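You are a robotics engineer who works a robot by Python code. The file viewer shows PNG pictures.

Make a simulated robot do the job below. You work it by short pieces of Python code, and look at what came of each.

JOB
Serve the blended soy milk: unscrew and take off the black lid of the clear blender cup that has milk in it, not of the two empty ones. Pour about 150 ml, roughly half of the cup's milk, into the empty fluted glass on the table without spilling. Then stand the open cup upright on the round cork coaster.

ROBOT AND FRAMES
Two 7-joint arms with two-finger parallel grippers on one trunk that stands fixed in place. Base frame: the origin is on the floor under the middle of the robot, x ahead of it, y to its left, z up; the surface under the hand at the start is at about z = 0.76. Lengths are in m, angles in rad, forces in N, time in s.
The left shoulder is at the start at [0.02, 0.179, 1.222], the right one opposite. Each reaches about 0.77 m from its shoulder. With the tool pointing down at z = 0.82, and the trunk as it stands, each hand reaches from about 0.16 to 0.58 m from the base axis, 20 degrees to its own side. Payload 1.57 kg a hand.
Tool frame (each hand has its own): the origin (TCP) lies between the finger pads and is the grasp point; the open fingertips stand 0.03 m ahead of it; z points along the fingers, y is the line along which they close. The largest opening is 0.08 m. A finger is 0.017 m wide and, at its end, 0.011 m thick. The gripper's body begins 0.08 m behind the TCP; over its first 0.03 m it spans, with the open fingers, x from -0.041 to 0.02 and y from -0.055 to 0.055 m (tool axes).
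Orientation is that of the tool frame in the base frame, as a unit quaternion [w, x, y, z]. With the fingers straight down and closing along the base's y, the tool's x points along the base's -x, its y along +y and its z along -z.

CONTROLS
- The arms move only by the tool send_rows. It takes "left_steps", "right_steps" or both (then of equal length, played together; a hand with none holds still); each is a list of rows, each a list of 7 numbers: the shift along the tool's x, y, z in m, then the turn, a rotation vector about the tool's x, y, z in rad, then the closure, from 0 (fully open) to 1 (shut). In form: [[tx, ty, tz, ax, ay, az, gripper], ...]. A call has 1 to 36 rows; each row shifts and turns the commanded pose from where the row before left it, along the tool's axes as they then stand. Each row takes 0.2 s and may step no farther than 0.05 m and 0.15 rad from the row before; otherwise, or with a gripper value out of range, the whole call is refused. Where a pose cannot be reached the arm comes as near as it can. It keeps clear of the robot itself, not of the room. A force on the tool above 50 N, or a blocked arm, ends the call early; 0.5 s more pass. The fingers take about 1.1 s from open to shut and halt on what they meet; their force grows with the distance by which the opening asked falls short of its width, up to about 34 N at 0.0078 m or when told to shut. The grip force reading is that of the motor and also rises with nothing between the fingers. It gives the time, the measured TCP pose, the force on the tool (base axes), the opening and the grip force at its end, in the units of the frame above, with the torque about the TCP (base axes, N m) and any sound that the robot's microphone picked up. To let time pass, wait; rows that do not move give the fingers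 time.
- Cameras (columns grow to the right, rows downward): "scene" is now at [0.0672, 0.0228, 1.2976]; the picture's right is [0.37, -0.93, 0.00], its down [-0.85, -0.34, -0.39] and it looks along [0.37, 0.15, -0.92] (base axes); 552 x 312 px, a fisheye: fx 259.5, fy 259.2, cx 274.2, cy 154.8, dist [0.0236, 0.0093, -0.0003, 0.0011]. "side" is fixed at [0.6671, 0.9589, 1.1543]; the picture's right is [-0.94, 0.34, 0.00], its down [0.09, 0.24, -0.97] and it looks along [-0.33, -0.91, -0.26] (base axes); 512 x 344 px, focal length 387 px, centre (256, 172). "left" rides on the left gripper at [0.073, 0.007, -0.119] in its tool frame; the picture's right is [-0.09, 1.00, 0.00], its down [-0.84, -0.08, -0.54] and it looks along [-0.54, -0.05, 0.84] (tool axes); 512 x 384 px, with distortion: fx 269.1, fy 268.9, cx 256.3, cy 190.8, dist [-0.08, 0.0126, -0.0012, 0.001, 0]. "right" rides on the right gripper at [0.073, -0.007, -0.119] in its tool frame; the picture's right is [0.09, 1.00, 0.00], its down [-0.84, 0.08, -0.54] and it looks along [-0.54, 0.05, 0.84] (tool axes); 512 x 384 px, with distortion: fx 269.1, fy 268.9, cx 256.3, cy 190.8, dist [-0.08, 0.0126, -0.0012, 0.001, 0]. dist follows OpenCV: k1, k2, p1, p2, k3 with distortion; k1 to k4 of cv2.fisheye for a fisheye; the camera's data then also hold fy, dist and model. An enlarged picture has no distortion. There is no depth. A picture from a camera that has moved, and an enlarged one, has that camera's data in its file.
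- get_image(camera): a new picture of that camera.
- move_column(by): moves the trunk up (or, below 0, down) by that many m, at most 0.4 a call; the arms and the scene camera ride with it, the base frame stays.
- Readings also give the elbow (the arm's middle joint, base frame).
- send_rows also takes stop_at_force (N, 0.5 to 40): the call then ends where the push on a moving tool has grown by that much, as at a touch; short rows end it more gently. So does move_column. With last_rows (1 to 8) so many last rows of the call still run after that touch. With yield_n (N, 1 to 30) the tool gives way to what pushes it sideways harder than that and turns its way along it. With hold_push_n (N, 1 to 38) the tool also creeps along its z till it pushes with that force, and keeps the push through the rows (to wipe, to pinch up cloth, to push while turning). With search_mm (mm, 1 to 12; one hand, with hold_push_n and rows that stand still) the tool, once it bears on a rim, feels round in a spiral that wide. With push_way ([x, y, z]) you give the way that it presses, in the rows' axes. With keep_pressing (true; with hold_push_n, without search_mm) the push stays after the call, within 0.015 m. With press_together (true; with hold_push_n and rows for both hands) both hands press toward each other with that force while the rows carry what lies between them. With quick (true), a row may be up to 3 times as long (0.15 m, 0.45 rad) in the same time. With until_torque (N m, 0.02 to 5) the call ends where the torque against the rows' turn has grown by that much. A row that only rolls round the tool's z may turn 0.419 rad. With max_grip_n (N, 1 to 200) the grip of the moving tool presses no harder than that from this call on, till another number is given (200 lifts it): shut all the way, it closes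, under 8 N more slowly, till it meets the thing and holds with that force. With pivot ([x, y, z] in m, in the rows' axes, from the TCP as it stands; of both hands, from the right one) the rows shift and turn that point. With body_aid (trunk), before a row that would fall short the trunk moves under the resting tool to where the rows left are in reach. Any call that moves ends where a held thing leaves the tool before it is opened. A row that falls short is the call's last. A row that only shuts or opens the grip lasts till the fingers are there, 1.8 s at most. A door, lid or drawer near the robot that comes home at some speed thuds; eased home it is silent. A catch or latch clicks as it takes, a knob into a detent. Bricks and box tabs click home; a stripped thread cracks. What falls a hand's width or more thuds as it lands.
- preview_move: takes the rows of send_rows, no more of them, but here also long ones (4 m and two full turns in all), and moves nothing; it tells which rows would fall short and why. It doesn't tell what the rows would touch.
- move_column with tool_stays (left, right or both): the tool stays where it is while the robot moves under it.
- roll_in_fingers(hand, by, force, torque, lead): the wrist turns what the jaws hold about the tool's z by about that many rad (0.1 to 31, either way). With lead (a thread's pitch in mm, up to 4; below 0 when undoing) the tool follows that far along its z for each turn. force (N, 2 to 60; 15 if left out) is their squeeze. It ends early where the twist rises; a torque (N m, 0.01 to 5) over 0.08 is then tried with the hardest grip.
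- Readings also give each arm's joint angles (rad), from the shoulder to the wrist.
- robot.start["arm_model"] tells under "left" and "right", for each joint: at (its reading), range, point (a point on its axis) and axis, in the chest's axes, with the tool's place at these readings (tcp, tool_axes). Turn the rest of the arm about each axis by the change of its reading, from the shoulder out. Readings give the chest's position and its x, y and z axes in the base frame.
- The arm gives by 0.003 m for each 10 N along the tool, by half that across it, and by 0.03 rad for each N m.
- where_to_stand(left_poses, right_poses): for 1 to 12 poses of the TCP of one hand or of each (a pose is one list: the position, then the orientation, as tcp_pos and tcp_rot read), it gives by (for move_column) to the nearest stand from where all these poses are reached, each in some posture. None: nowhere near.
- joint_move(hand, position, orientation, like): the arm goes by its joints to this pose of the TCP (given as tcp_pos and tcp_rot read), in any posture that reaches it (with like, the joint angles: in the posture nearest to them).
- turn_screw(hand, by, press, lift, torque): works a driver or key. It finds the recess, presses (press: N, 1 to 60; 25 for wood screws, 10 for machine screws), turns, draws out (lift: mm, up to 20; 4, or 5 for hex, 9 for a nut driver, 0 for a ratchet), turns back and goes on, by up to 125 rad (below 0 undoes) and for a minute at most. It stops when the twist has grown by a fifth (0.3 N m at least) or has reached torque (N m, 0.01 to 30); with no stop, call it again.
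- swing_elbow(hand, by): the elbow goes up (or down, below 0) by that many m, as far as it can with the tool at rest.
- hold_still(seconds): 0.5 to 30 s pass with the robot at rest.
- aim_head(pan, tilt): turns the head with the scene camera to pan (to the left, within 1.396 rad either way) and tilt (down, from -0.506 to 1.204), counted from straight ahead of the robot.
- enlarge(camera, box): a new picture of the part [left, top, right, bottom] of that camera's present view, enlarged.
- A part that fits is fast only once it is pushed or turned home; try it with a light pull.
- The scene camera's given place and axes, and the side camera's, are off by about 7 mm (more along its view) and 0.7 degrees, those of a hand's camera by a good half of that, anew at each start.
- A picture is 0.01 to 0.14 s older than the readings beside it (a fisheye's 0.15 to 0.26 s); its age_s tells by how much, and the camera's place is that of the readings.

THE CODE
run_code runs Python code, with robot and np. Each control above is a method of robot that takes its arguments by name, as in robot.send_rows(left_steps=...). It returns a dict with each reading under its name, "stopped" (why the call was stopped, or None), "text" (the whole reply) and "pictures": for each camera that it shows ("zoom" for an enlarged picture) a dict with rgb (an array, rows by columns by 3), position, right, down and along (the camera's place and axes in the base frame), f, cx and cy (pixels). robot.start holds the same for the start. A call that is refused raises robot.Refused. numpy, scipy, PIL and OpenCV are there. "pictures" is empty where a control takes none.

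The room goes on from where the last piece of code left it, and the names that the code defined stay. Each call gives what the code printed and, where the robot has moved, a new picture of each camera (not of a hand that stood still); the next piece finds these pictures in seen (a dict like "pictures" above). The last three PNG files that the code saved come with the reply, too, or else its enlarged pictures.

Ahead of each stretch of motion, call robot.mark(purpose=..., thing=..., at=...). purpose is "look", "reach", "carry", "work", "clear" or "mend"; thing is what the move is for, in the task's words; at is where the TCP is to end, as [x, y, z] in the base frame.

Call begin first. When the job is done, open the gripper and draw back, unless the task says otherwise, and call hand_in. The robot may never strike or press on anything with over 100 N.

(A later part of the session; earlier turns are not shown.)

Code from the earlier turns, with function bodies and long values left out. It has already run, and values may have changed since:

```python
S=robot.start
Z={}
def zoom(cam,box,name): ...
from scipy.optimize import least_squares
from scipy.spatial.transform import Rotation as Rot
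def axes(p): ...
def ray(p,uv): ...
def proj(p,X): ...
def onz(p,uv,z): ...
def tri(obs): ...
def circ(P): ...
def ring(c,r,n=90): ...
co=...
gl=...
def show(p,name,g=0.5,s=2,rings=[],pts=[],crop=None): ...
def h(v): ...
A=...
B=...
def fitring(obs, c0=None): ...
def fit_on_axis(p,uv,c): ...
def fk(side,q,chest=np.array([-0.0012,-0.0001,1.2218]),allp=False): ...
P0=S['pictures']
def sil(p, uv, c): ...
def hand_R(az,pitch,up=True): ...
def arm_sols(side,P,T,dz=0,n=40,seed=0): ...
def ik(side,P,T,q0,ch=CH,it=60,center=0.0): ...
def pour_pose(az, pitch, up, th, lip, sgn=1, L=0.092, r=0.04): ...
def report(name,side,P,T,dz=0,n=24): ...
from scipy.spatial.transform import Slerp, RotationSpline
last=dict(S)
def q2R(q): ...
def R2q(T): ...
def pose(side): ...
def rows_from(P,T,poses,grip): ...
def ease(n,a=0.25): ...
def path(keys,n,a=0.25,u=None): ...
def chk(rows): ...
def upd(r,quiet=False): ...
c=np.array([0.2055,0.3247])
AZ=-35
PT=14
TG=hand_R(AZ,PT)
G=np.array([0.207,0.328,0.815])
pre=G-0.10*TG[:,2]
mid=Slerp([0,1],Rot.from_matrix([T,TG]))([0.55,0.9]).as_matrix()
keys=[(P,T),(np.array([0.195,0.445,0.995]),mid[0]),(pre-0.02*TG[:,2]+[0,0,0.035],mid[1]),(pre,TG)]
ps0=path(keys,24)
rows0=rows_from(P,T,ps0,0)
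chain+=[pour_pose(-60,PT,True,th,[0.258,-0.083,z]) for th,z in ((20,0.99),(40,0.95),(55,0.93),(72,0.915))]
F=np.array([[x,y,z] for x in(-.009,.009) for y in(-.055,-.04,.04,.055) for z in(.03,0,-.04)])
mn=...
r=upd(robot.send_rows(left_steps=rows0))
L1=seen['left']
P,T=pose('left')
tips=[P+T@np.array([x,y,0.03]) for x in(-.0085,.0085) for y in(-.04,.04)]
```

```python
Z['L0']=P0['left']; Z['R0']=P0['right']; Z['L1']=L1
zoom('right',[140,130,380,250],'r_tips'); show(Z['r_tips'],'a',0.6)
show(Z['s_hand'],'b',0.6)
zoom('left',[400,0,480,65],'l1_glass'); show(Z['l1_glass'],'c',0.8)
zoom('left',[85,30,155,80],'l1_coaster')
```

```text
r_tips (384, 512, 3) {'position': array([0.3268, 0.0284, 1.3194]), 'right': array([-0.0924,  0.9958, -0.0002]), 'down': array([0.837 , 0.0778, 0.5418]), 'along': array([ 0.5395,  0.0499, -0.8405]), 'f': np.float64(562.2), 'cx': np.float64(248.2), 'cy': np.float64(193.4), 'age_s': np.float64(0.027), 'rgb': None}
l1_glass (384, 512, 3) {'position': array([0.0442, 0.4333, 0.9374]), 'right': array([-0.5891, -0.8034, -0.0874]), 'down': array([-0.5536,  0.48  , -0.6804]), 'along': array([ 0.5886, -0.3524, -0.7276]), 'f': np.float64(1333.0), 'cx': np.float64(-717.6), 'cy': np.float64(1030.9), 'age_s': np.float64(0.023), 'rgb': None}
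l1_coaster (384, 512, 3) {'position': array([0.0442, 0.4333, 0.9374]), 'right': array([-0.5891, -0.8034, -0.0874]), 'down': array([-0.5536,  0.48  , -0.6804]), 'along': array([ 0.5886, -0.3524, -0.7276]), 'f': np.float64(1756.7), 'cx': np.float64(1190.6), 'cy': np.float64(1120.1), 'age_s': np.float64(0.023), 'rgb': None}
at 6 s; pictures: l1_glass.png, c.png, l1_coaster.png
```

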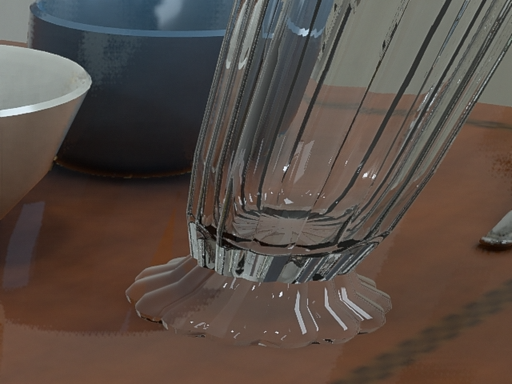

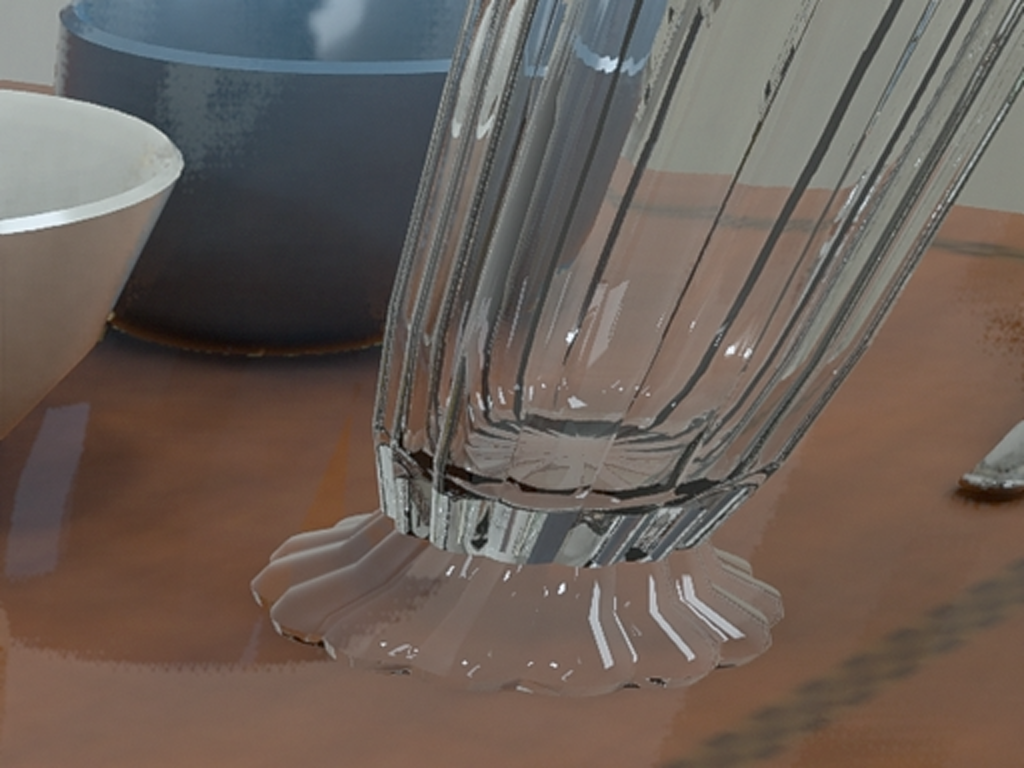

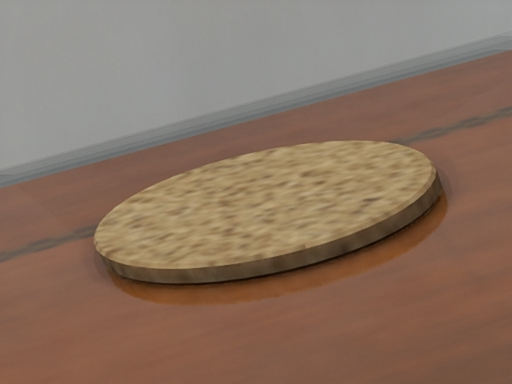

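View /workdir/runs/start0/a.png

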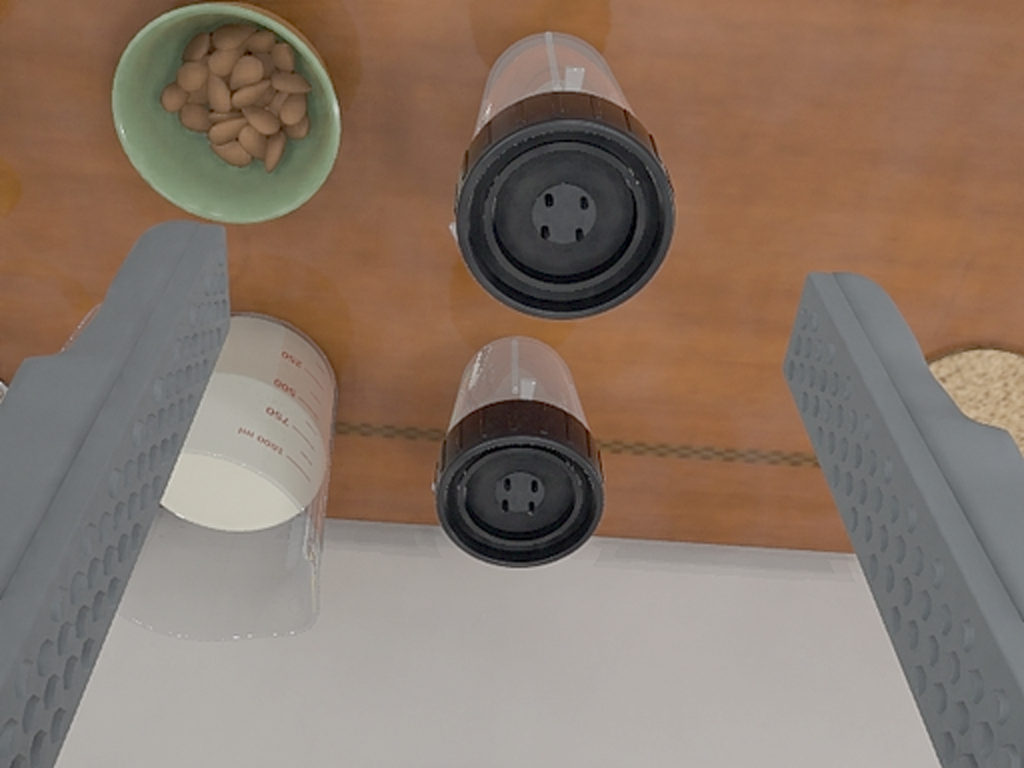

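```python
CAMS=['scene','side','left','right']
CAL={k:np.zeros(6) for k in CAMS}
def cal(p,cam,x=None):
    x=CAL[cam] if x is None else x
    Ax=axes(p); q={k:v for k,v in p.items()}
    q['position']=np.array(p['position'])+x[:3]@Ax
    Bx=Rot.from_rotvec(x[3:]).as_matrix().T@Ax
    q['right'],q['down'],q['along']=Bx
    return q
PL0,TL0=np.array(S['left_tcp_pos']),q2R(S['left_tcp_rot']); PR0,TR0=np.array(S['right_tcp_pos']),q2R(S['right_tcp_rot'])
PL1,TL1=pose('left')
W=0.0075
PTS=[('left',Z['l1'],PL1,TL1,[(W,-.04,.03),(-W,-.04,.03),(W,.04,.03),(-W,.04,.03)],h([(286,580),(305,655),(761,541),(759,632)])),
     ('right',Z['r_tips'],PR0,TR0,[(W,-.04,.03),(-W,-.04,.03),(W,.04,.03),(-W,.04,.03)],h([(225,226),(230,322),(807,274),(782,368)])),
     ('side',Z['s_lh'],PL0,TL0,[(-W,-.04,.03),(W,-.04,.03)],h([(237,541),(292,541)])),
     ('side',Z['s_rh'],PR0,TR0,[(-W,-.04,.03),(W,-.04,.03)],h([(352,566),(407,566)])),
     ('side',Z['s_hand'],PL1,TL1,[(W,.04,.03),(-W,.04,.03)],np.array([(138,188),(140,210)]))]
lid_c=[(293,470)]
RINGS=[('coaster','left',Z['l_coaster'],co['l_coaster']),('coaster','scene',Z['h_coaster'],co['h_coaster']),('coaster','side',Z['s_coaster'],co['s_coaster']),('coaster','right',Z['r_coaster'],co['r_coaster']),
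 ('coaster','left',Z['l1_coaster'],[(95,238),(130,198),(230,158),(350,140),(415,149),(436,172),(400,211),(300,250),(175,268),(115,262)]),
 ('lid_in','scene',Z['h_lid'],h(A['inner_top'])),('lid_in','side',Z['s_lid'],h(B['inner_top'])),
 ('lid_out','scene',Z['h_lid'],h(A['outer'])),('lid_out','side',Z['s_lid'],h(B['outer'])),('lid_out','left',Z['l_cup'],[(46,0),(100,100),(160,155),(250,182),(330,165)]),
 ('lid_bot','scene',Z['h_lid'],h(A['bottom'])),('lid_bot','side',Z['s_lid'],h(B['bottom'])),('lid_bot','left',Z['l1'],h([(250,178),(300,202),(400,213),(500,207),(600,185),(680,150)])),
 ('milk','side',Z['s_body'],h([(320,190),(345,162),(440,147),(560,165),(648,215),(620,247),(520,264),(420,254),(350,227)])),('milk','left',Z['l1'],h([(325,305),(360,265),(440,235),(530,227),(620,240),(640,335),(560,367),(460,380),(370,370)])),
 ('glass','scene',Z['h_glass'],gl['h_glass']),('glass','side',Z['s_gl2'],h([(355,77),(400,55),(490,45),(600,53),(663,80)])),
 ('foot','left',Z['l1_glass'],h([(252,590),(280,635),(390,672),(560,695),(680,685),(765,652),(783,605)])),('foot','side',Z['s_gl2'],h([(380,530),(420,560),(510,573),(600,558),(634,528)])),('foot','scene',Z['h_glass'],[(65,340),(75,382),(110,420),(150,438),(190,437),(75,300)]),
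 ('base','side',Z['s_body'],h([(330,588),(380,623),(480,645),(550,636),(585,605)])),('base','left',Z['l1'],h([(425,675),(470,705),(520,712),(580,697),(620,665)])),('base','scene',Z['h_body'],h([(620,797),(720,814),(820,787),(895,715),(926,640)]))]
RG={'coaster':('co',0.765,0.05),'lid_in':('cup',0.918,0.037),'lid_out':('cup',0.916,0.0415),'lid_bot':('cup',0.886,0.042),'milk':('cup',0.855,0.0355),'glass':('gl',0.895,0.043),'foot':('gl',0.761,0.037),'base':('cup',0.763,0.03)}
OB={'co':(0.675,0.333),'cup':(0.207,0.328),'gl':(0.243,-0.092)}
def ringres(p,uv,cx,z,r):
    uv=np.array(uv,float); R_=proj(p,ring([cx[0],cx[1],z],r,361))
    a=R_[:-1]; d=R_[1:]-a
    t=np.clip(np.einsum('ijk,jk->ij',uv[:,None]-a,d)/(d*d).sum(1),0,1)
    E=uv[:,None]-(a+t[...,None]*d); D=np.linalg.norm(E,axis=2); j=D.argmin(1); i=np.arange(len(uv))
    return np.cross(d[j],E[i,j])/np.linalg.norm(d[j],axis=1)/p['f']
def unpack(x):
    cs={k:x[6*i:6*i+6] for i,k in enumerate(CAMS)}; o=24
    ob={k:x[o+2*i:o+2*i+2] for i,k in enumerate(OB)}; o+=2*len(OB)
    rg={k:x[o+2*i:o+2*i+2] for i,k in enumerate(RG)}
    return cs,ob,rg
def resid(x):
    cs,ob,rg=unpack(x); out=[]
    for k in CAMS:
        s=1 if k in('scene','side') else 0.55
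        out+=[cs[k][:3]/(np.array([.004,.004,.006])*s),cs[k][3:]/(0.008*s)]
    for cam,p,P,T,X,uv in PTS:
        q=cal(p,cam,cs[cam]); Xw=P+np.array(X)@T.T; dist=np.linalg.norm(Xw[0]-q['position'])
        out.append(((proj(q,Xw)-uv)/q['f']*dist/(0.0012 if cam=='side' else 0.0005)).ravel())
    for k,cam,p,uv in RINGS:
        out.append(ringres(cal(p,cam,cs[cam]),uv,ob[RG[k][0]],*rg[k])/0.003)
    return np.concatenate(out)
def solve():
    x0=np.r_[np.concatenate([CAL[k] for k in CAMS]),np.array(list(OB.values())).ravel(),np.array([v[1:] for v in RG.values()]).ravel()]
    s=least_squares(resid,x0,x_scale=0.003,loss='soft_l1'); cs,ob,rg=unpack(s.x)
    sd=unpack(np.sqrt(np.diag(np.linalg.inv(s.jac.T@s.jac))))
    print('rms',np.sqrt(np.mean(s.fun**2)))
    for k in cs: print(k,cs[k]); CAL[k]=cs[k]
    for k in ob: print(k,ob[k],sd[1][k])
    for k in rg: print(k,rg[k],sd[2][k])
    return ob,rg,s
ob,rg,s_=solve()
print(np.round(s_.fun[24:52],1))
print('cup in tool frame',TL1.T@(np.r_[ob['cup'],0.815]-PL1))
```

```text
rms 0.6116978308495722
scene [-0.001  -0.0044 -0.0022  0.0005 -0.0024  0.0008]
side [ 0.0032 -0.0019 -0.0016 -0.0035 -0.0015  0.004 ]
left [-0.0041 -0.0019  0.0031  0.0026  0.0087 -0.0007]
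right [-0.0016 -0.0091  0.0077 -0.0027 -0.0022  0.0016]
co [0.675 0.334] [0.0013 0.0008]
cup [0.209  0.3315] [0.0006 0.0005]
gl [ 0.2463 -0.0894] [0.0012 0.002 ]
coaster [0.7643 0.0501] [0.0009 0.0004]
lid_in [0.9182 0.0371] [0.001  0.0005]
lid_out [0.918  0.0415] [0.0012 0.0006]
lid_bot [0.8858 0.041 ] [0.0007 0.0006]
milk [0.8555 0.0351] [0.0006 0.0004]
glass [0.8925 0.043 ] [0.0021 0.0006]
foot [0.7579 0.0374] [0.0014 0.0007]
base [0.7631 0.03  ] [0.0016 0.001 ]
[ 0.5  0.5  0.3  0.8 -0.8  0.1 -1.6 -4.1  0.2 -0.  -0.   0.  -0.2  0.1 -0.1 -0.6  1.1 -0.9 -0.3 -1.2  0.3 -0.2 -0.  -0.2 -0.7  0.7  0.4 -0.4]
cup in tool frame [ 0.001  -0.0027  0.0976]
at 6 s; pictures: none, as the robot has not moved
```

```python
c=np.array([0.209,0.3315]); G=np.r_[c,0.815]
P,T=pose('left')
keys=[(P,T),(G-0.06*TG[:,2],TG),(G-0.03*TG[:,2],TG),(G,TG)]
rows=rows_from(P,T,path(keys,9,0.35),0); print(chk(rows))
robot.mark(purpose='reach',thing='blender cup with milk',at=[float(v) for v in G])
r=upd(robot.send_rows(left_steps=rows))
```

```text
(9, np.float64(0.0146), np.float64(0.002))
clock: 7.9
left_tcp_pos: [0.2064, 0.3305, 0.8138]
left_tcp_rot: [0.185, 0.752, -0.237, 0.587]
left_wrist_force: [0.0, -0.3, 0.7]
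left_wrist_torque: [0.05, 0.02, -0.01]
left_width: 0.0797
left_finger_force: 0.1
left_joint angles: [-0.607, 0.23, 0.73, 1.506, 1.986, -1.325, 1.255]
left_elbow: [-0.119, 0.2618, 0.9812]
right_tcp_pos: [0.3986, 0.0355, 1.1984]
right_tcp_rot: [0.0, 0.0, 1.0, 0.001]
right_wrist_force: [-0.4, 0.4, 0.3]
right_wrist_torque: [-0.01, 0.0, 0.01]
right_width: 0.08
right_finger_force: 0.0
right_joint angles: [1.988, 0.169, -1.513, 1.342, -1.192, 1.78, -1.916]
right_elbow: [0.2876, -0.2008, 1.3433]
left joints allow a turn about the tool's z of: [4.189, -2.269]
trunk travel left (down, up): [-0.275, 0.295]
chest position: [-0.0, 0.0005, 1.2224]
chest axes: [[1.0, 0.0, 0.0], [0.0, 1.0, 0.0], [0.0, 0.0, 1.0]]
head pan, tilt: [0.379, 1.166]
at 8 s; pictures: scene, left, side
```

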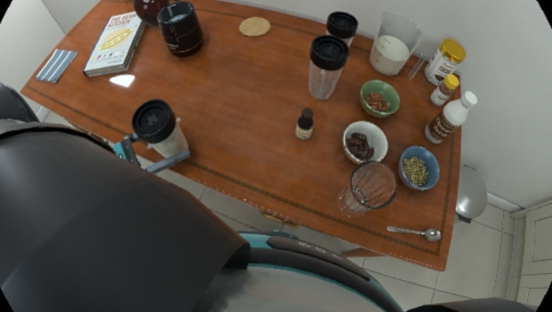

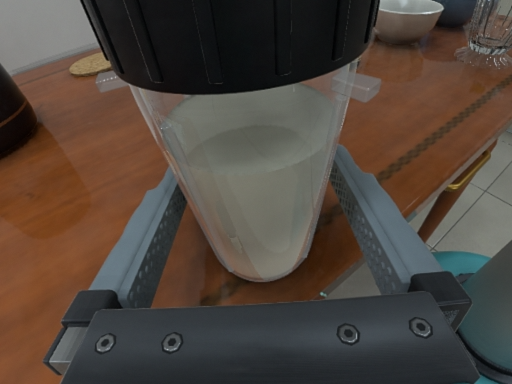

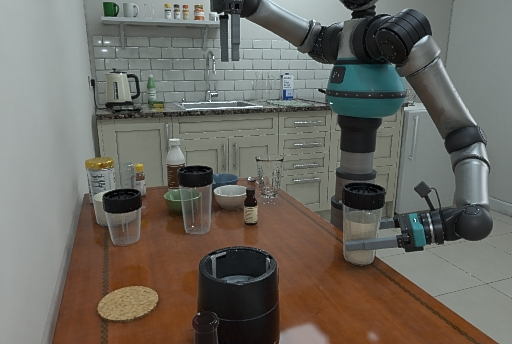

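```python
L2=seen['left']; P,T=pose('left')
zoom('left',[70,0,400,290],'l2')
q=cal(Z['l2'],'left')
tips=[P+T@np.array([x,y,z]) for x in(-W,W) for y in(-.04,.04) for z in (0.03,0,-0.03,-0.06)]
show(q,'a',0.7,rings=[ring([*c,0.7631],0.03),ring([*c,0.8858],0.041),ring([*c,0.8555],0.0351),ring([*c,0.82],0.036)],pts=tips)
print(T.T@(np.r_[c,P[2]]-P))
```

```text
l2 (384, 512, 3) {'position': array([0.1213, 0.3803, 0.9156]), 'right': array([-0.589 , -0.8032, -0.0885]), 'down': array([-0.5542,  0.4811, -0.6792]), 'along': array([ 0.5881, -0.3511, -0.7285]), 'f': np.float64(332.4), 'cx': np.float64(286.5), 'cy': np.float64(254.4), 'age_s': np.float64(0.045), 'rgb': None}
[ 0.0004 -0.0023  0.0015]
at 8 s; pictures: l2.png, a.png
```

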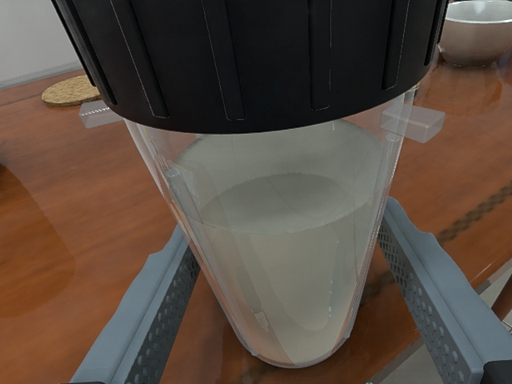

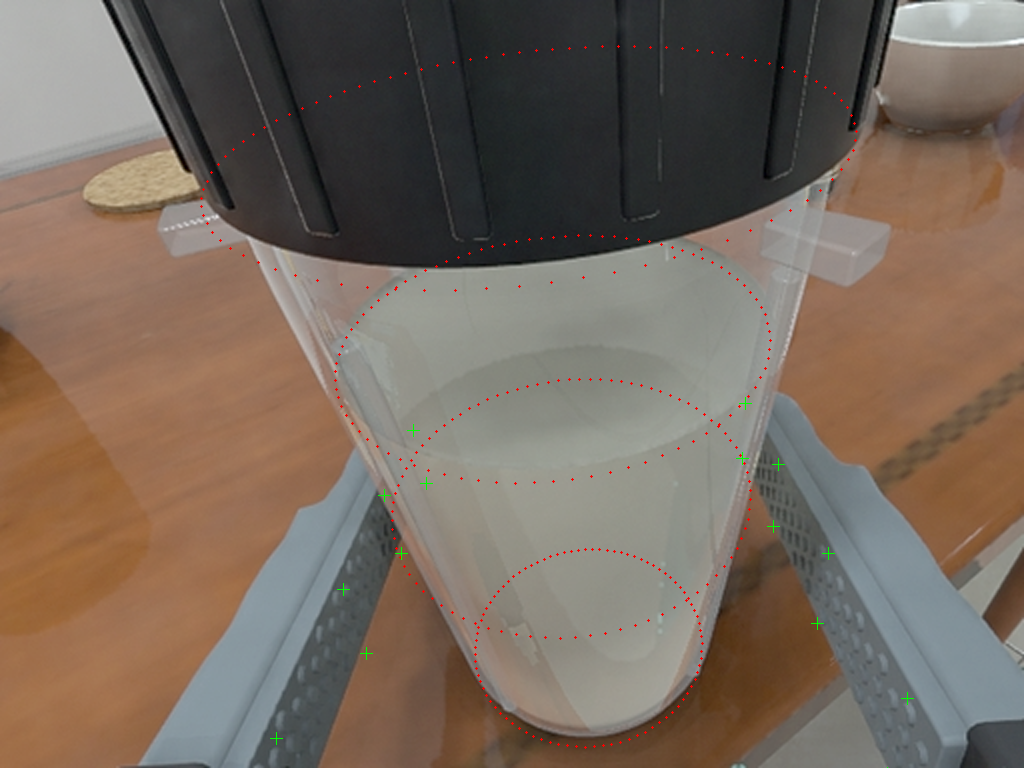

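```python
robot.mark(purpose='reach',thing='blender cup with milk',at=[float(v) for v in G])
r=upd(robot.send_rows(left_steps=[[0,-0.002,0.001,0,0,0,0.03],[0,0,0,0,0,0,0.15],[0,0,0,0,0,0,1],[0,0,0,0,0,0,1]]))
```

```text
clock: 9.1
left_tcp_pos: [0.2075, 0.3302, 0.8131]
left_tcp_rot: [0.185, 0.752, -0.236, 0.587]
left_wrist_force: [0.0, 0.1, -0.7]
left_mean force: [-0.31, -0.05, -0.37]
left_wrist_torque: [-0.01, -0.01, 0.0]
left_width: 0.0689
left_finger_force: 33.5
left_joint angles: [-0.602, 0.234, 0.726, 1.503, 1.984, -1.323, 1.258]
left_elbow: [-0.1188, 0.265, 0.9782]
right_tcp_pos: [0.3986, 0.0355, 1.1984]
right_tcp_rot: [0.0, 0.0, 1.0, 0.001]
right_wrist_force: [0.3, -0.6, 0.1]
right_mean force: [0.14, 0.17, -0.06]
right_wrist_torque: [-0.01, -0.02, -0.02]
right_width: 0.08
right_finger_force: 0.1
right_joint angles: [1.988, 0.169, -1.513, 1.342, -1.192, 1.78, -1.916]
right_elbow: [0.2876, -0.2008, 1.3433]
left joints allow a turn about the tool's z of: [4.189, -2.269]
trunk travel left (down, up): [-0.275, 0.295]
chest position: [-0.0, 0.0005, 1.2224]
chest axes: [[1.0, 0.0, 0.0], [0.0, 1.0, 0.0], [0.0, 0.0, 1.0]]
head pan, tilt: [0.379, 1.166]
at 9 s; pictures: scene, left, side
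```

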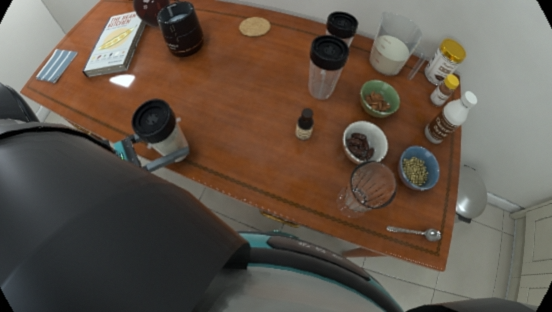

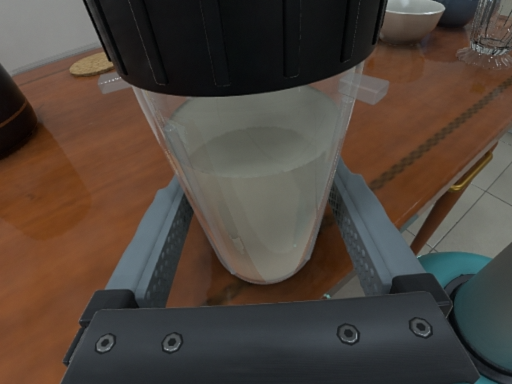

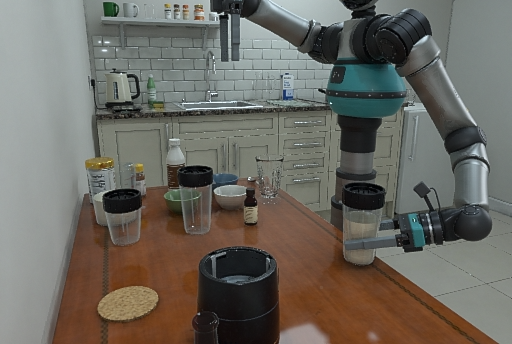

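```python
PLg,TLg=pose('left')
def down_R(yaw):  # tool x at this azimuth (deg), z down
    a=np.radians(yaw); x=np.array([np.cos(a),np.sin(a),0]); z=np.array([0,0,-1.]); return np.c_[x,np.cross(z,x),z]
U=np.array([0.285,0.165])
q=np.array(last['right_joint angles'])
for yaw in np.arange(180,-130,-30):
    Tt=down_R(yaw); s=(180-yaw)/300
    q,e=ik('right',(1-s)*PR0+s*np.r_[U,0.95],Tt,q,it=30)
    print(yaw,np.round(q,2),round(e,4))
print(last['text'][:0], robot.preview_move(right_steps=rows_from(*pose('right'),[((1-s)*PR0+s*np.r_[U,0.985],down_R(180-s*240)) for s in np.linspace(0.1,1,10)],0))['text'])
```

```text
180 [ 1.99  0.17 -1.51  1.34 -1.19  1.78 -1.92] 0.0
150 [ 1.99  0.16 -1.58  1.42 -1.16  1.69 -1.34] 0.0
120 [ 2.01  0.14 -1.66  1.48 -1.14  1.59 -0.77] 0.0
90 [ 2.02  0.11 -1.74  1.53 -1.11  1.48 -0.21] 0.0
60 [ 2.05  0.06 -1.83  1.57 -1.09  1.37  0.35] 0.0
30 [ 2.07  0.   -1.91  1.6  -1.05  1.26  0.9 ] 0.0
0 [ 2.1  -0.07 -2.    1.61 -1.    1.14  1.44] 0.0
-30 [ 2.13 -0.17 -2.09  1.61 -0.94  1.02  1.97] 0.0
-60 [ 2.16 -0.27 -2.19  1.6  -0.85  0.9   2.48] 0.0
-90 [ 2.18 -0.38 -2.26  1.58 -0.76  0.8   2.98] 0.0012
-120 [ 2.4  -0.38 -2.48  1.62 -0.13  0.57  2.98] 0.112
 every row is in reach
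at 9 s; pictures: scene, side
```

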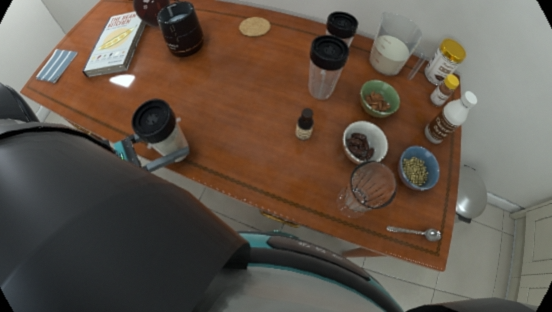

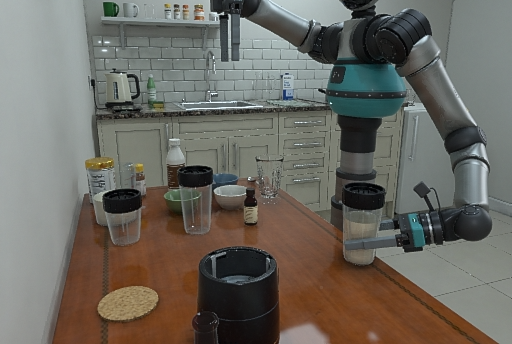

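```python
PR,TR=pose('right')
def pinch(cxy,yaw,z,sg,r=0.035):
    Tt=down_R(yaw); return np.r_[cxy,z]+sg*r*Tt[:,1],Tt
for U in ([0.295,0.14],[0.29,0.16],[0.28,0.12]):
  for sg in (1,-1):
    for y0 in (-75,-90):
        e=pinch(U,y0,0.985,sg)
        ch=[((1-s)*PR+s*e[0],down_R(180+s*(y0-180))) for s in np.linspace(0.1,1,10)]
        ch+=[pinch(U,y,0.938,sg) for y in np.arange(y0,y0+321,20)]
        r=robot.preview_move(right_steps=rows_from(PR,TR,ch,0))
        print(U,sg,y0,r['text'][:400].replace('\n',' | '))
```

```text
[0.295, 0.14] 1 -75 every row is in reach
[0.295, 0.14] 1 -90 right hand would fall short: row 10, 11, 12 (row 10: the arm would meet the robot's body; short by 0.005 m and 0.087 rad; another posture of the arm reaches the last pose; with body_aid the robot looks for a place from which the rows are in reach)
[0.295, 0.14] -1 -75 every row is in reach
[0.295, 0.14] -1 -90 every row is in reach
[0.29, 0.16] 1 -75 every row is in reach
[0.29, 0.16] 1 -90 right hand would fall short: row 10, 11, 12 (row 10: the arm would meet the robot's body; short by 0.009 m and 0.157 rad; another posture of the arm reaches the last pose; with body_aid the robot looks for a place from which the rows are in reach)
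[0.29, 0.16] -1 -75 every row is in reach
[0.29, 0.16] -1 -90 every row is in reach
[0.28, 0.12] 1 -75 every row is in reach
[0.28, 0.12] 1 -90 right hand would fall short: row 10, 11, 12 (row 10: the arm would meet the robot's body; short by 0.005 m and 0.087 rad; another posture of the arm reaches the last pose; with body_aid the robot looks for a place from which the rows are in reach)
[0.28, 0.12] -1 -75 every row is in reach
[0.28, 0.12] -1 -90 every row is in reach
at 9 s; pictures: scene, side
```

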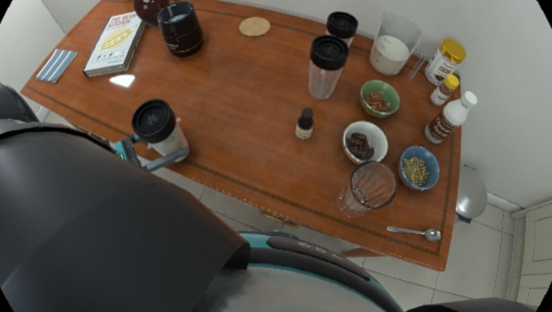

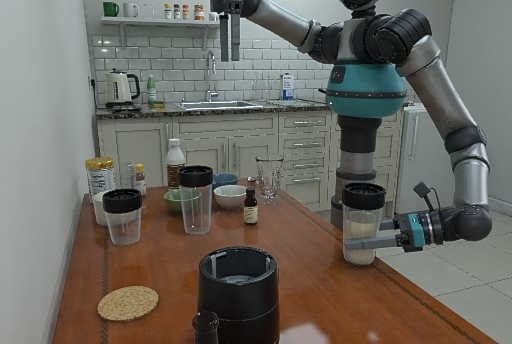

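```python
U=np.array([0.295,0.16])
PL,TL=pose('left'); PR,TR=pose('right')
Rz=lambda d: Rot.from_euler('z',d,degrees=True).as_matrix()
TU=Rz(10)@TL; N=36
endL=np.r_[U-[0.002,0],PL[2]+0.002]
s=ease(26,0.4); tt=(np.arange(26)+1)/26
ps=[(PL+(endL-PL)*np.clip((si-0.02)/0.96,0,1)+np.array([0,0,0.025*np.sin(np.pi*ti)**0.8 if ti<1 else 0]),Rz(10*si)@TL) for si,ti in zip(s,tt)]
ps+= [ps[-1]]*(N-26)
rl=rows_from(PL,TL,ps,1)
Y0=-85
eP,eT=pinch(U,Y0,0.985,-1)
s=ease(N,0.1); s2=ease(N,0.45)
pr=[(PR+(eP-PR)*b,down_R(180+a*(Y0-180))) for a,b in zip(s,s2)]
rr=rows_from(PR,TR,pr,np.clip(np.linspace(-0.6,0.9,N),0,0.70))
print(chk(rl),chk(rr))
print(np.array([p for p,t in ps[:27:3]]))
pv=robot.preview_move(left_steps=rl,right_steps=rr); print(pv['text'])
assert 'every row is in reach' in pv['text'] and chk(rr)[2]<=0.15
robot.mark(purpose='carry',thing='blender cup with milk',at=[float(v) for v in endL])
r=upd(robot.send_rows(left_steps=rl,right_steps=rr))
```

```text
(36, np.float64(0.0108), np.float64(0.009)) (36, np.float64(0.0106), np.float64(0.139))
[[0.2075 0.3302 0.8177]
 [0.2114 0.3225 0.8267]
 [0.222  0.3014 0.8333]
 [0.2358 0.2739 0.8375]
 [0.2502 0.2451 0.8391]
 [0.2647 0.2163 0.8381]
 [0.2785 0.1888 0.8346]
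 [0.2891 0.1677 0.8286]
 [0.293  0.16   0.8197]]
every row is in reach
clock: 16.7
left_tcp_pos: [0.2948, 0.1608, 0.818]
left_tcp_rot: [0.135, 0.77, -0.171, 0.6]
left_wrist_force: [0.1, -0.8, -5.3]
left_wrist_torque: [0.01, -0.02, 0.03]
left_width: 0.0689
left_finger_force: 33.0
left_joint angles: [-0.593, -0.141, 0.36, 1.897, 1.58, -0.813, 1.424]
left_elbow: [-0.1213, 0.1464, 0.9668]
right_tcp_pos: [0.3315, 0.1633, 0.9845]
right_tcp_rot: [0.002, 0.736, -0.677, 0.001]
right_wrist_force: [0.1, 0.8, -0.5]
right_wrist_torque: [-0.01, -0.04, 0.01]
right_width: 0.0241
right_finger_force: 0.0
right_joint angles: [2.021, -0.328, -2.164, 1.403, -0.918, 1.004, 2.883]
right_elbow: [0.2676, -0.0656, 1.3263]
left joints allow a turn about the tool's z of: [4.363, -1.571]
right joints allow a turn about the tool's z of: [0.175, -5.934]
trunk travel left (down, up): [-0.275, 0.295]
chest position: [0.0003, 0.0007, 1.2228]
chest axes: [[1.0, 0.0, -0.0002], [0.0, 1.0, -0.0002], [0.0002, 0.0002, 1.0]]
head pan, tilt: [0.379, 1.166]
at 17 s; pictures: scene, right, left, side
```

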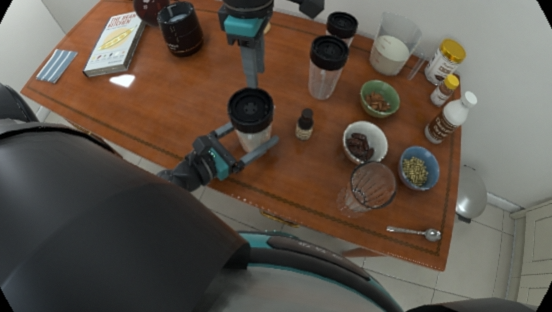

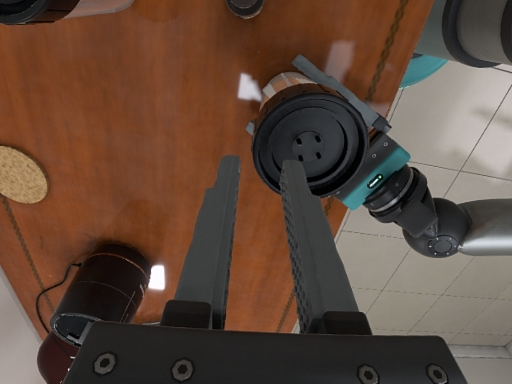

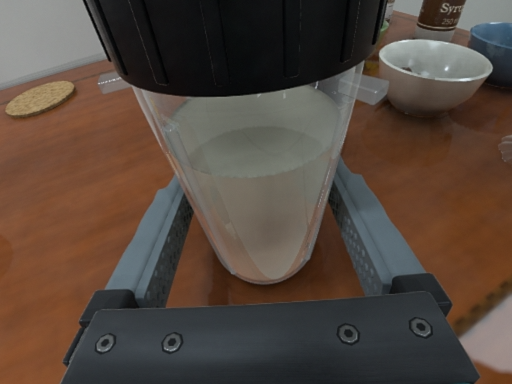

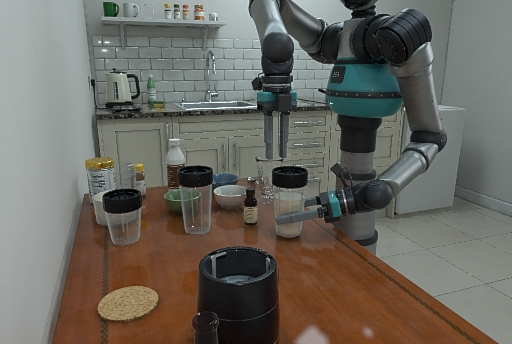

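```python
PL,TL=pose('left')
d=TL.T@np.array([0,0,-0.001])
robot.mark(purpose='carry',thing='blender cup with milk',at=[float(PL[0]),float(PL[1]),0.8125])
r=upd(robot.send_rows(left_steps=[[*map(float,d*k),0,0,0,1] for k in (1.5,1.5,1,1,1,1,0.7,0.7,0.7,0.7)],stop_at_force=6))
```

```text
clock: 18.3
left_tcp_pos: [0.294, 0.161, 0.8139]
left_tcp_rot: [0.135, 0.77, -0.171, 0.6]
left_wrist_force: [-0.9, -0.3, -4.4]
left_wrist_torque: [-0.01, -0.01, -0.05]
left_width: 0.0689
left_finger_force: 33.1
left_joint angles: [-0.588, -0.143, 0.361, 1.883, 1.588, -0.813, 1.41]
left_elbow: [-0.1184, 0.1486, 0.9672]
right_tcp_pos: [0.3314, 0.163, 0.9848]
right_tcp_rot: [0.002, 0.737, -0.676, 0.001]
right_wrist_force: [0.5, -0.6, -0.8]
right_wrist_torque: [0.02, 0.03, -0.02]
right_width: 0.0241
right_finger_force: 0.0
right_joint angles: [2.021, -0.326, -2.162, 1.403, -0.918, 1.004, 2.882]
right_elbow: [0.2676, -0.0656, 1.3263]
left joints allow a turn about the tool's z of: [4.363, -2.443]
trunk travel left (down, up): [-0.277, 0.293]
chest position: [0.0001, 0.0006, 1.2228]
chest axes: [[1.0, 0.0, -0.0001], [0.0, 1.0, -0.0001], [0.0001, 0.0001, 1.0]]
head pan, tilt: [0.379, 1.166]
stopped in row 6 (left hand): the force on the tool changed by as much as was asked; the commanded pose now lies on the row's line, as far along as the tool got
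at 18 s; pictures: scene, side
```

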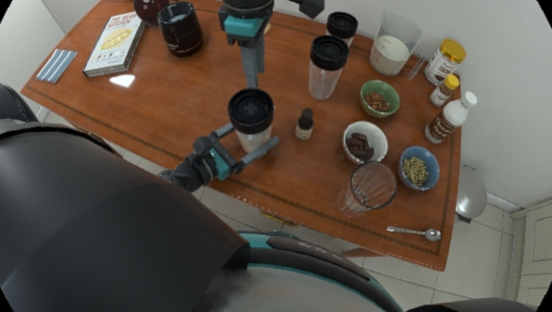

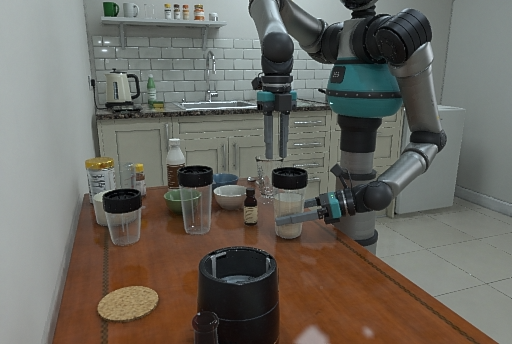

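```python
PL,TL=pose('left')
d=TL.T@np.array([0,0,-0.001])
robot.mark(purpose='carry',thing='blender cup with milk',at=[float(PL[0]),float(PL[1]),0.8125])
r=upd(robot.send_rows(left_steps=[[*map(float,d*k),0,0,0,1] for k in (1,1,0.5)]))
zoom('right',[205,75,385,215],'r1'); show(Z['r1'],'a',0.5)
zoom('scene',[215,55,290,130],'h1'); show(Z['h1'],'b',0.5)
zoom('side',[250,135,325,200],'s1'); show(Z['s1'],'c',0.5)
```

```text
clock: 19.0
left_tcp_pos: [0.2938, 0.1614, 0.8139]
left_tcp_rot: [0.135, 0.769, -0.172, 0.6]
left_wrist_force: [-1.9, 0.0, 1.5]
left_wrist_torque: [-0.01, 0.02, 0.01]
left_width: 0.0689
left_finger_force: 33.0
left_joint angles: [-0.588, -0.141, 0.363, 1.881, 1.592, -0.815, 1.408]
left_elbow: [-0.1184, 0.1486, 0.9672]
right_tcp_pos: [0.3313, 0.1629, 0.985]
right_tcp_rot: [0.002, 0.737, -0.676, 0.001]
right_wrist_force: [0.3, 0.6, -0.5]
right_wrist_torque: [-0.03, 0.0, -0.03]
right_width: 0.0241
right_finger_force: 0.0
right_joint angles: [2.021, -0.326, -2.162, 1.403, -0.918, 1.004, 2.882]
right_elbow: [0.2676, -0.0656, 1.3263]
left joints allow a turn about the tool's z of: [3.665, -2.443]
trunk travel left (down, up): [-0.277, 0.293]
chest position: [-0.0002, 0.0005, 1.2229]
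chest axes: [[1.0, 0.0, 0.0002], [0.0, 1.0, 0.0], [-0.0002, 0.0, 1.0]]
head pan, tilt: [0.379, 1.166]
r1 (384, 512, 3) {'position': array([0.3447, 0.0905, 1.1041]), 'right': array([-0.9838, -0.1795,  0.0023]), 'down': array([-0.1502,  0.8296,  0.5378]), 'along': array([-0.0985,  0.5287, -0.843 ]), 'f': np.float64(717.1), 'cx': np.float64(148.7), 'cy': np.float64(318.1), 'age_s': np.float64(0.044), 'rgb': None}
h1 (552, 552, 3) {'position': array([0.067 , 0.0228, 1.2993]), 'right': array([ 0.3702, -0.9289,  0.    ]), 'down': array([-0.8537, -0.3403, -0.3942]), 'along': array([ 0.3662,  0.1459, -0.919 ]), 'f': np.float64(1755.5), 'cx': np.float64(433.5), 'cy': np.float64(720.5), 'age_s': np.float64(0.184), 'rgb': None}
s1 (344, 512, 3) {'position': array([0.6671, 0.9589, 1.1543]), 'right': array([-0.9413,  0.3377,  0.    ]), 'down': array([ 0.0877,  0.2446, -0.9657]), 'along': array([-0.3261, -0.9089, -0.2598]), 'f': np.float64(2048.9), 'cx': np.float64(89.3), 'cy': np.float64(195.8), 'age_s': np.float64(0.06), 'rgb': None}
at 19 s; pictures: scene, side, b.png, s1.png, c.png
```

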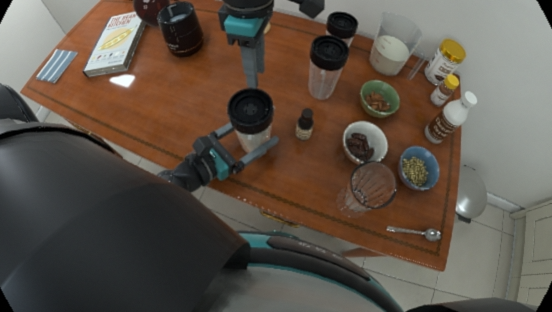

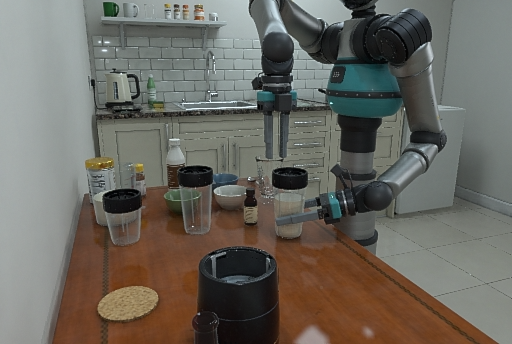

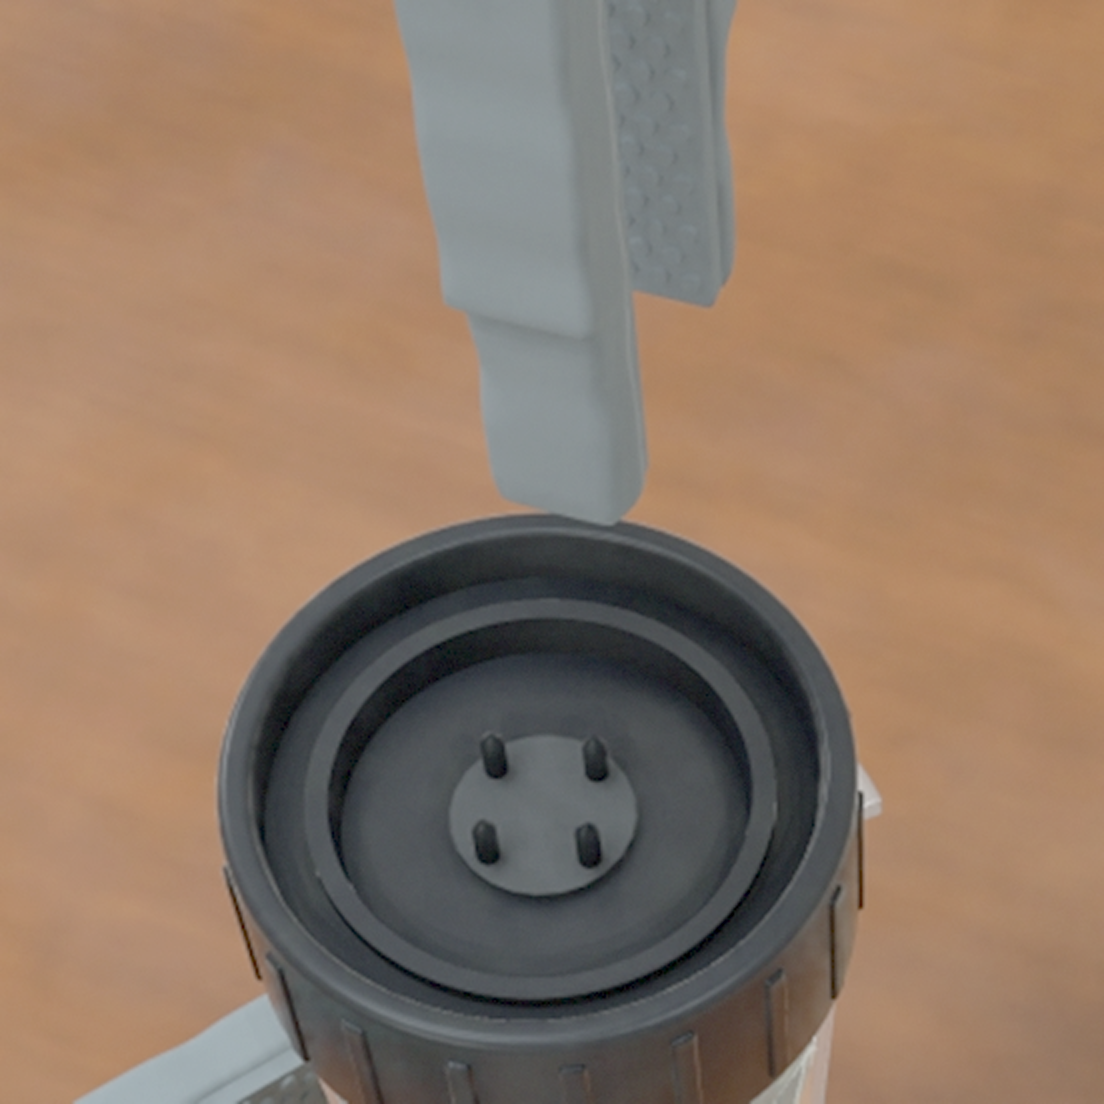

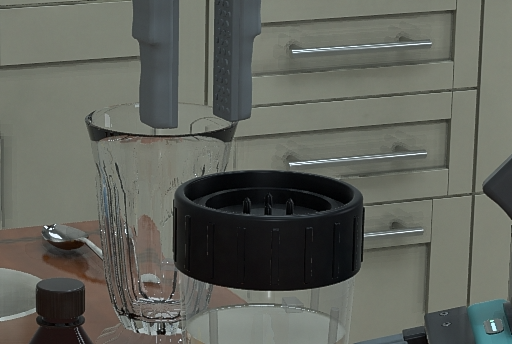

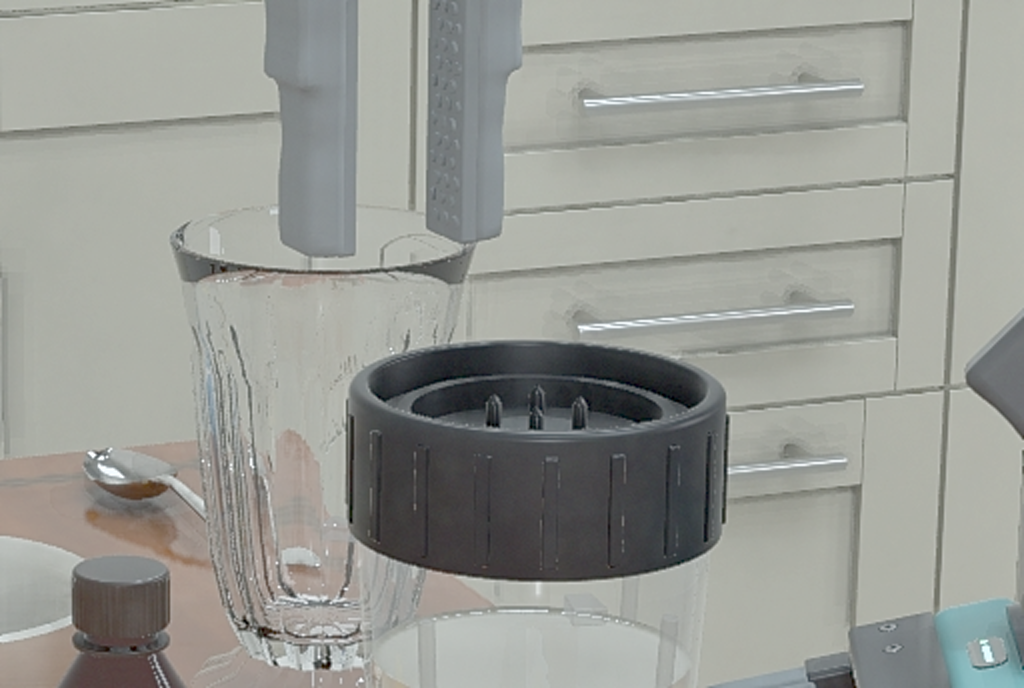

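View /workdir/runs/start0/a.png

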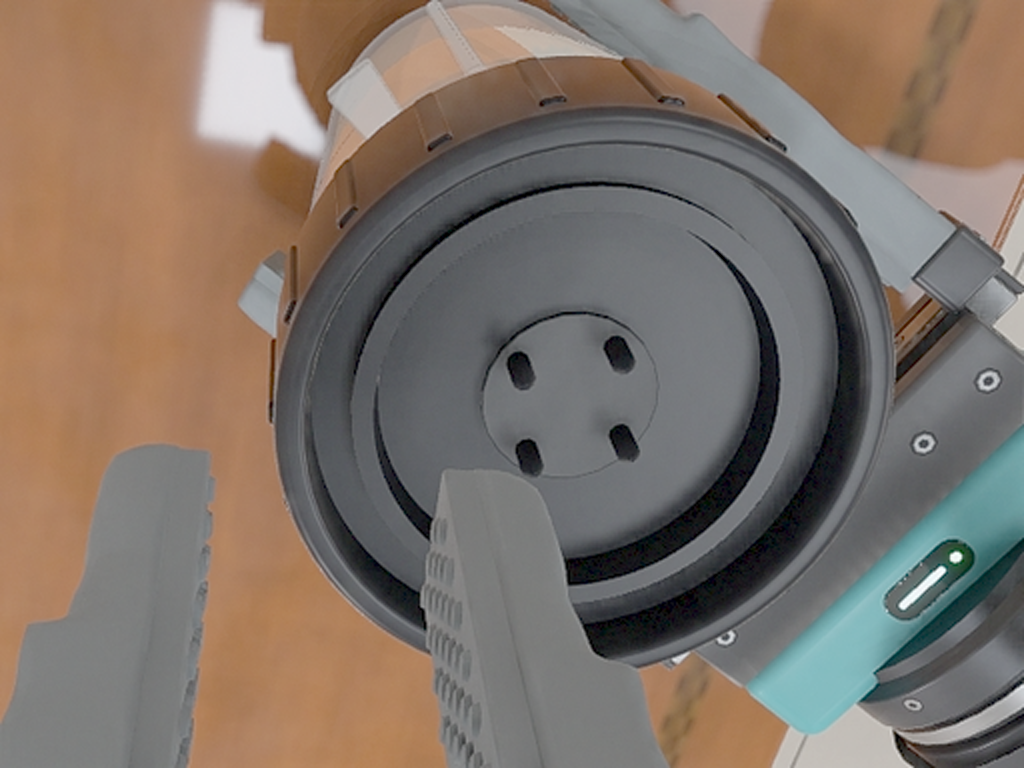

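```python
PR1,TR1=pose('right'); PL3,TL3=pose('left')
W=0.008; D=0.0009
def tipc(w): return [(W,-w/2-D,.03),(-W,-w/2-D,.03),(W,w/2+D,.03),(-W,w/2+D,.03)]
t8=tipc(0.08); t2=tipc(0.0241)
PTS=[('left',Z['l1'],PL1,TL1,t8,h([(286,580),(305,655),(761,541),(759,632)])),
     ('right',Z['r_tips'],PR0,TR0,[t8[0],t8[2],t8[3]],h([(225,226),(807,274),(782,368)])),
     ('right',Z['r1'],PR1,TR1,[t2[0],t2[2],t2[3]],h([(208,452),(443,470),(421,598)])),
     ('side',Z['s_lh'],PL0,TL0,[t8[1],t8[0]],h([(237,541),(292,541)])),
     ('side',Z['s_rh'],PR0,TR0,[t8[1],t8[0]],h([(352,566),(407,566)])),
     ('side',Z['s_hand'],PL1,TL1,[t8[2],t8[3]],np.array([(138,188),(140,210)])),
     ('side',Z['s1'],PR1,TR1,[t2[1],t2[2],t2[3]],h([(355,255),(427,226),(463,243)])),
     ('scene',Z['h1'],PR1,TR1,[t2[0]],h([(714,306)]))]
RINGS=[r_ for r_ in RINGS if not r_[0].endswith('2')]
RINGS+=[('in2','right',Z['r1'],h([(302,410),(345,270),(470,172),(610,140),(750,178),(850,290),(868,400),(815,540),(700,625)])),
 ('in2','scene',Z['h1'],h([(250,800),(300,640),(420,555),(545,528),(700,570),(800,680),(828,790),(780,910),(660,997),(530,1018),(390,985),(285,900)])),
 ('in2','side',Z['s1'],h([(370,388),(420,360),(540,347),(660,362),(706,394),(660,422),(540,433),(420,420)])),
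 ('ringo2','right',Z['r1'],h([(352,410),(400,280),(490,210),(600,186),(710,222),(790,320),(797,430),(740,535),(640,594)])),
 ('ringo2','scene',Z['h1'],h([(304,800),(350,680),(440,620),(545,599),(680,640),(760,730),(776,810),(730,915),(630,985),(530,999),(410,965),(330,895)])),
 ('disc2','right',Z['r1'],h([(484,400),(510,340),(575,313),(635,333),(658,385),(635,445),(570,477)])),
 ('disc2','scene',Z['h1'],h([(449,812),(475,760),(545,735),(615,760),(637,812),(610,870),(540,895),(475,870)])),
 ('bot2','side',Z['s1'],h([(353,540),(420,568),(540,580),(650,571),(715,545)])),
 ('bot2','right',Z['r1'],h([(330,180),(420,98),(520,60),(620,60)]))]
RG.update({'in2':('cup2',0.918,0.037),'ringo2':('cup2',0.913,0.031),'disc2':('cup2',0.908,0.012),'bot2':('cup2',0.886,0.041)}); OB['cup2']=(0.296,0.161)
ob,rg,s_=solve()
print(np.round(s_.fun[24:64],1))
print('lid in right tool',TR1.T@(np.r_[ob['cup2'],rg['in2'][0]]-PR1),' cup in left tool',TL3.T@(np.r_[ob['cup2'],PL3[2]]-PL3))
```

```text
rms 0.7140048047045703
scene [-0.0001 -0.0031 -0.004   0.0016 -0.0025  0.0018]
side [ 0.0024 -0.0027 -0.0021 -0.0041 -0.001   0.0035]
left [-0.0042 -0.002   0.0008  0.0011  0.0093  0.0003]
right [-0.0014 -0.0064  0.0047 -0.0011 -0.0047  0.0001]
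co [0.676  0.3338] [0.0012 0.0008]
cup [0.2087 0.3313] [0.0005 0.0004]
gl [ 0.2456 -0.091 ] [0.001  0.0013]
cup2 [0.295  0.1609] [0.0003 0.0005]
coaster [0.7646 0.0502] [0.0009 0.0004]
lid_in [0.9184 0.0373] [0.0008 0.0005]
lid_out [0.9187 0.0412] [0.0011 0.0006]
lid_bot [0.8871 0.0416] [0.0006 0.0006]
milk [0.8563 0.0353] [0.0005 0.0004]
glass [0.8924 0.0432] [0.002  0.0006]
foot [0.758  0.0376] [0.0013 0.0007]
base [0.7633 0.0303] [0.0016 0.0011]
in2 [0.9183 0.038 ] [0.0008 0.0003]
ringo2 [0.9134 0.0311] [0.0009 0.0003]
disc2 [0.9078 0.0125] [0.0009 0.0003]
bot2 [0.8864 0.0419] [0.0017 0.0006]
[-0.4  0.2 -0.2  1.8 -0.  -0.5 -1.  -3.4  0.3 -5.4  0.7 -4.9  0.4 -4.2 -0.8  0.7 -0.4  1.1 -0.   0.3  0.7 -0.4  0.  -0.7  0.1  0.1  0.6  0.1 -0.7  0.3  0.4
  0.1 -0.3 -0.1 -0.3  0.2 -0.5 -0.1 -1.1 -0.1]
lid in right tool [-0.0014  0.0363  0.0668]  cup in left tool [ 0.0003 -0.0001  0.0012]
at 19 s; pictures: none, as the robot has not moved
```

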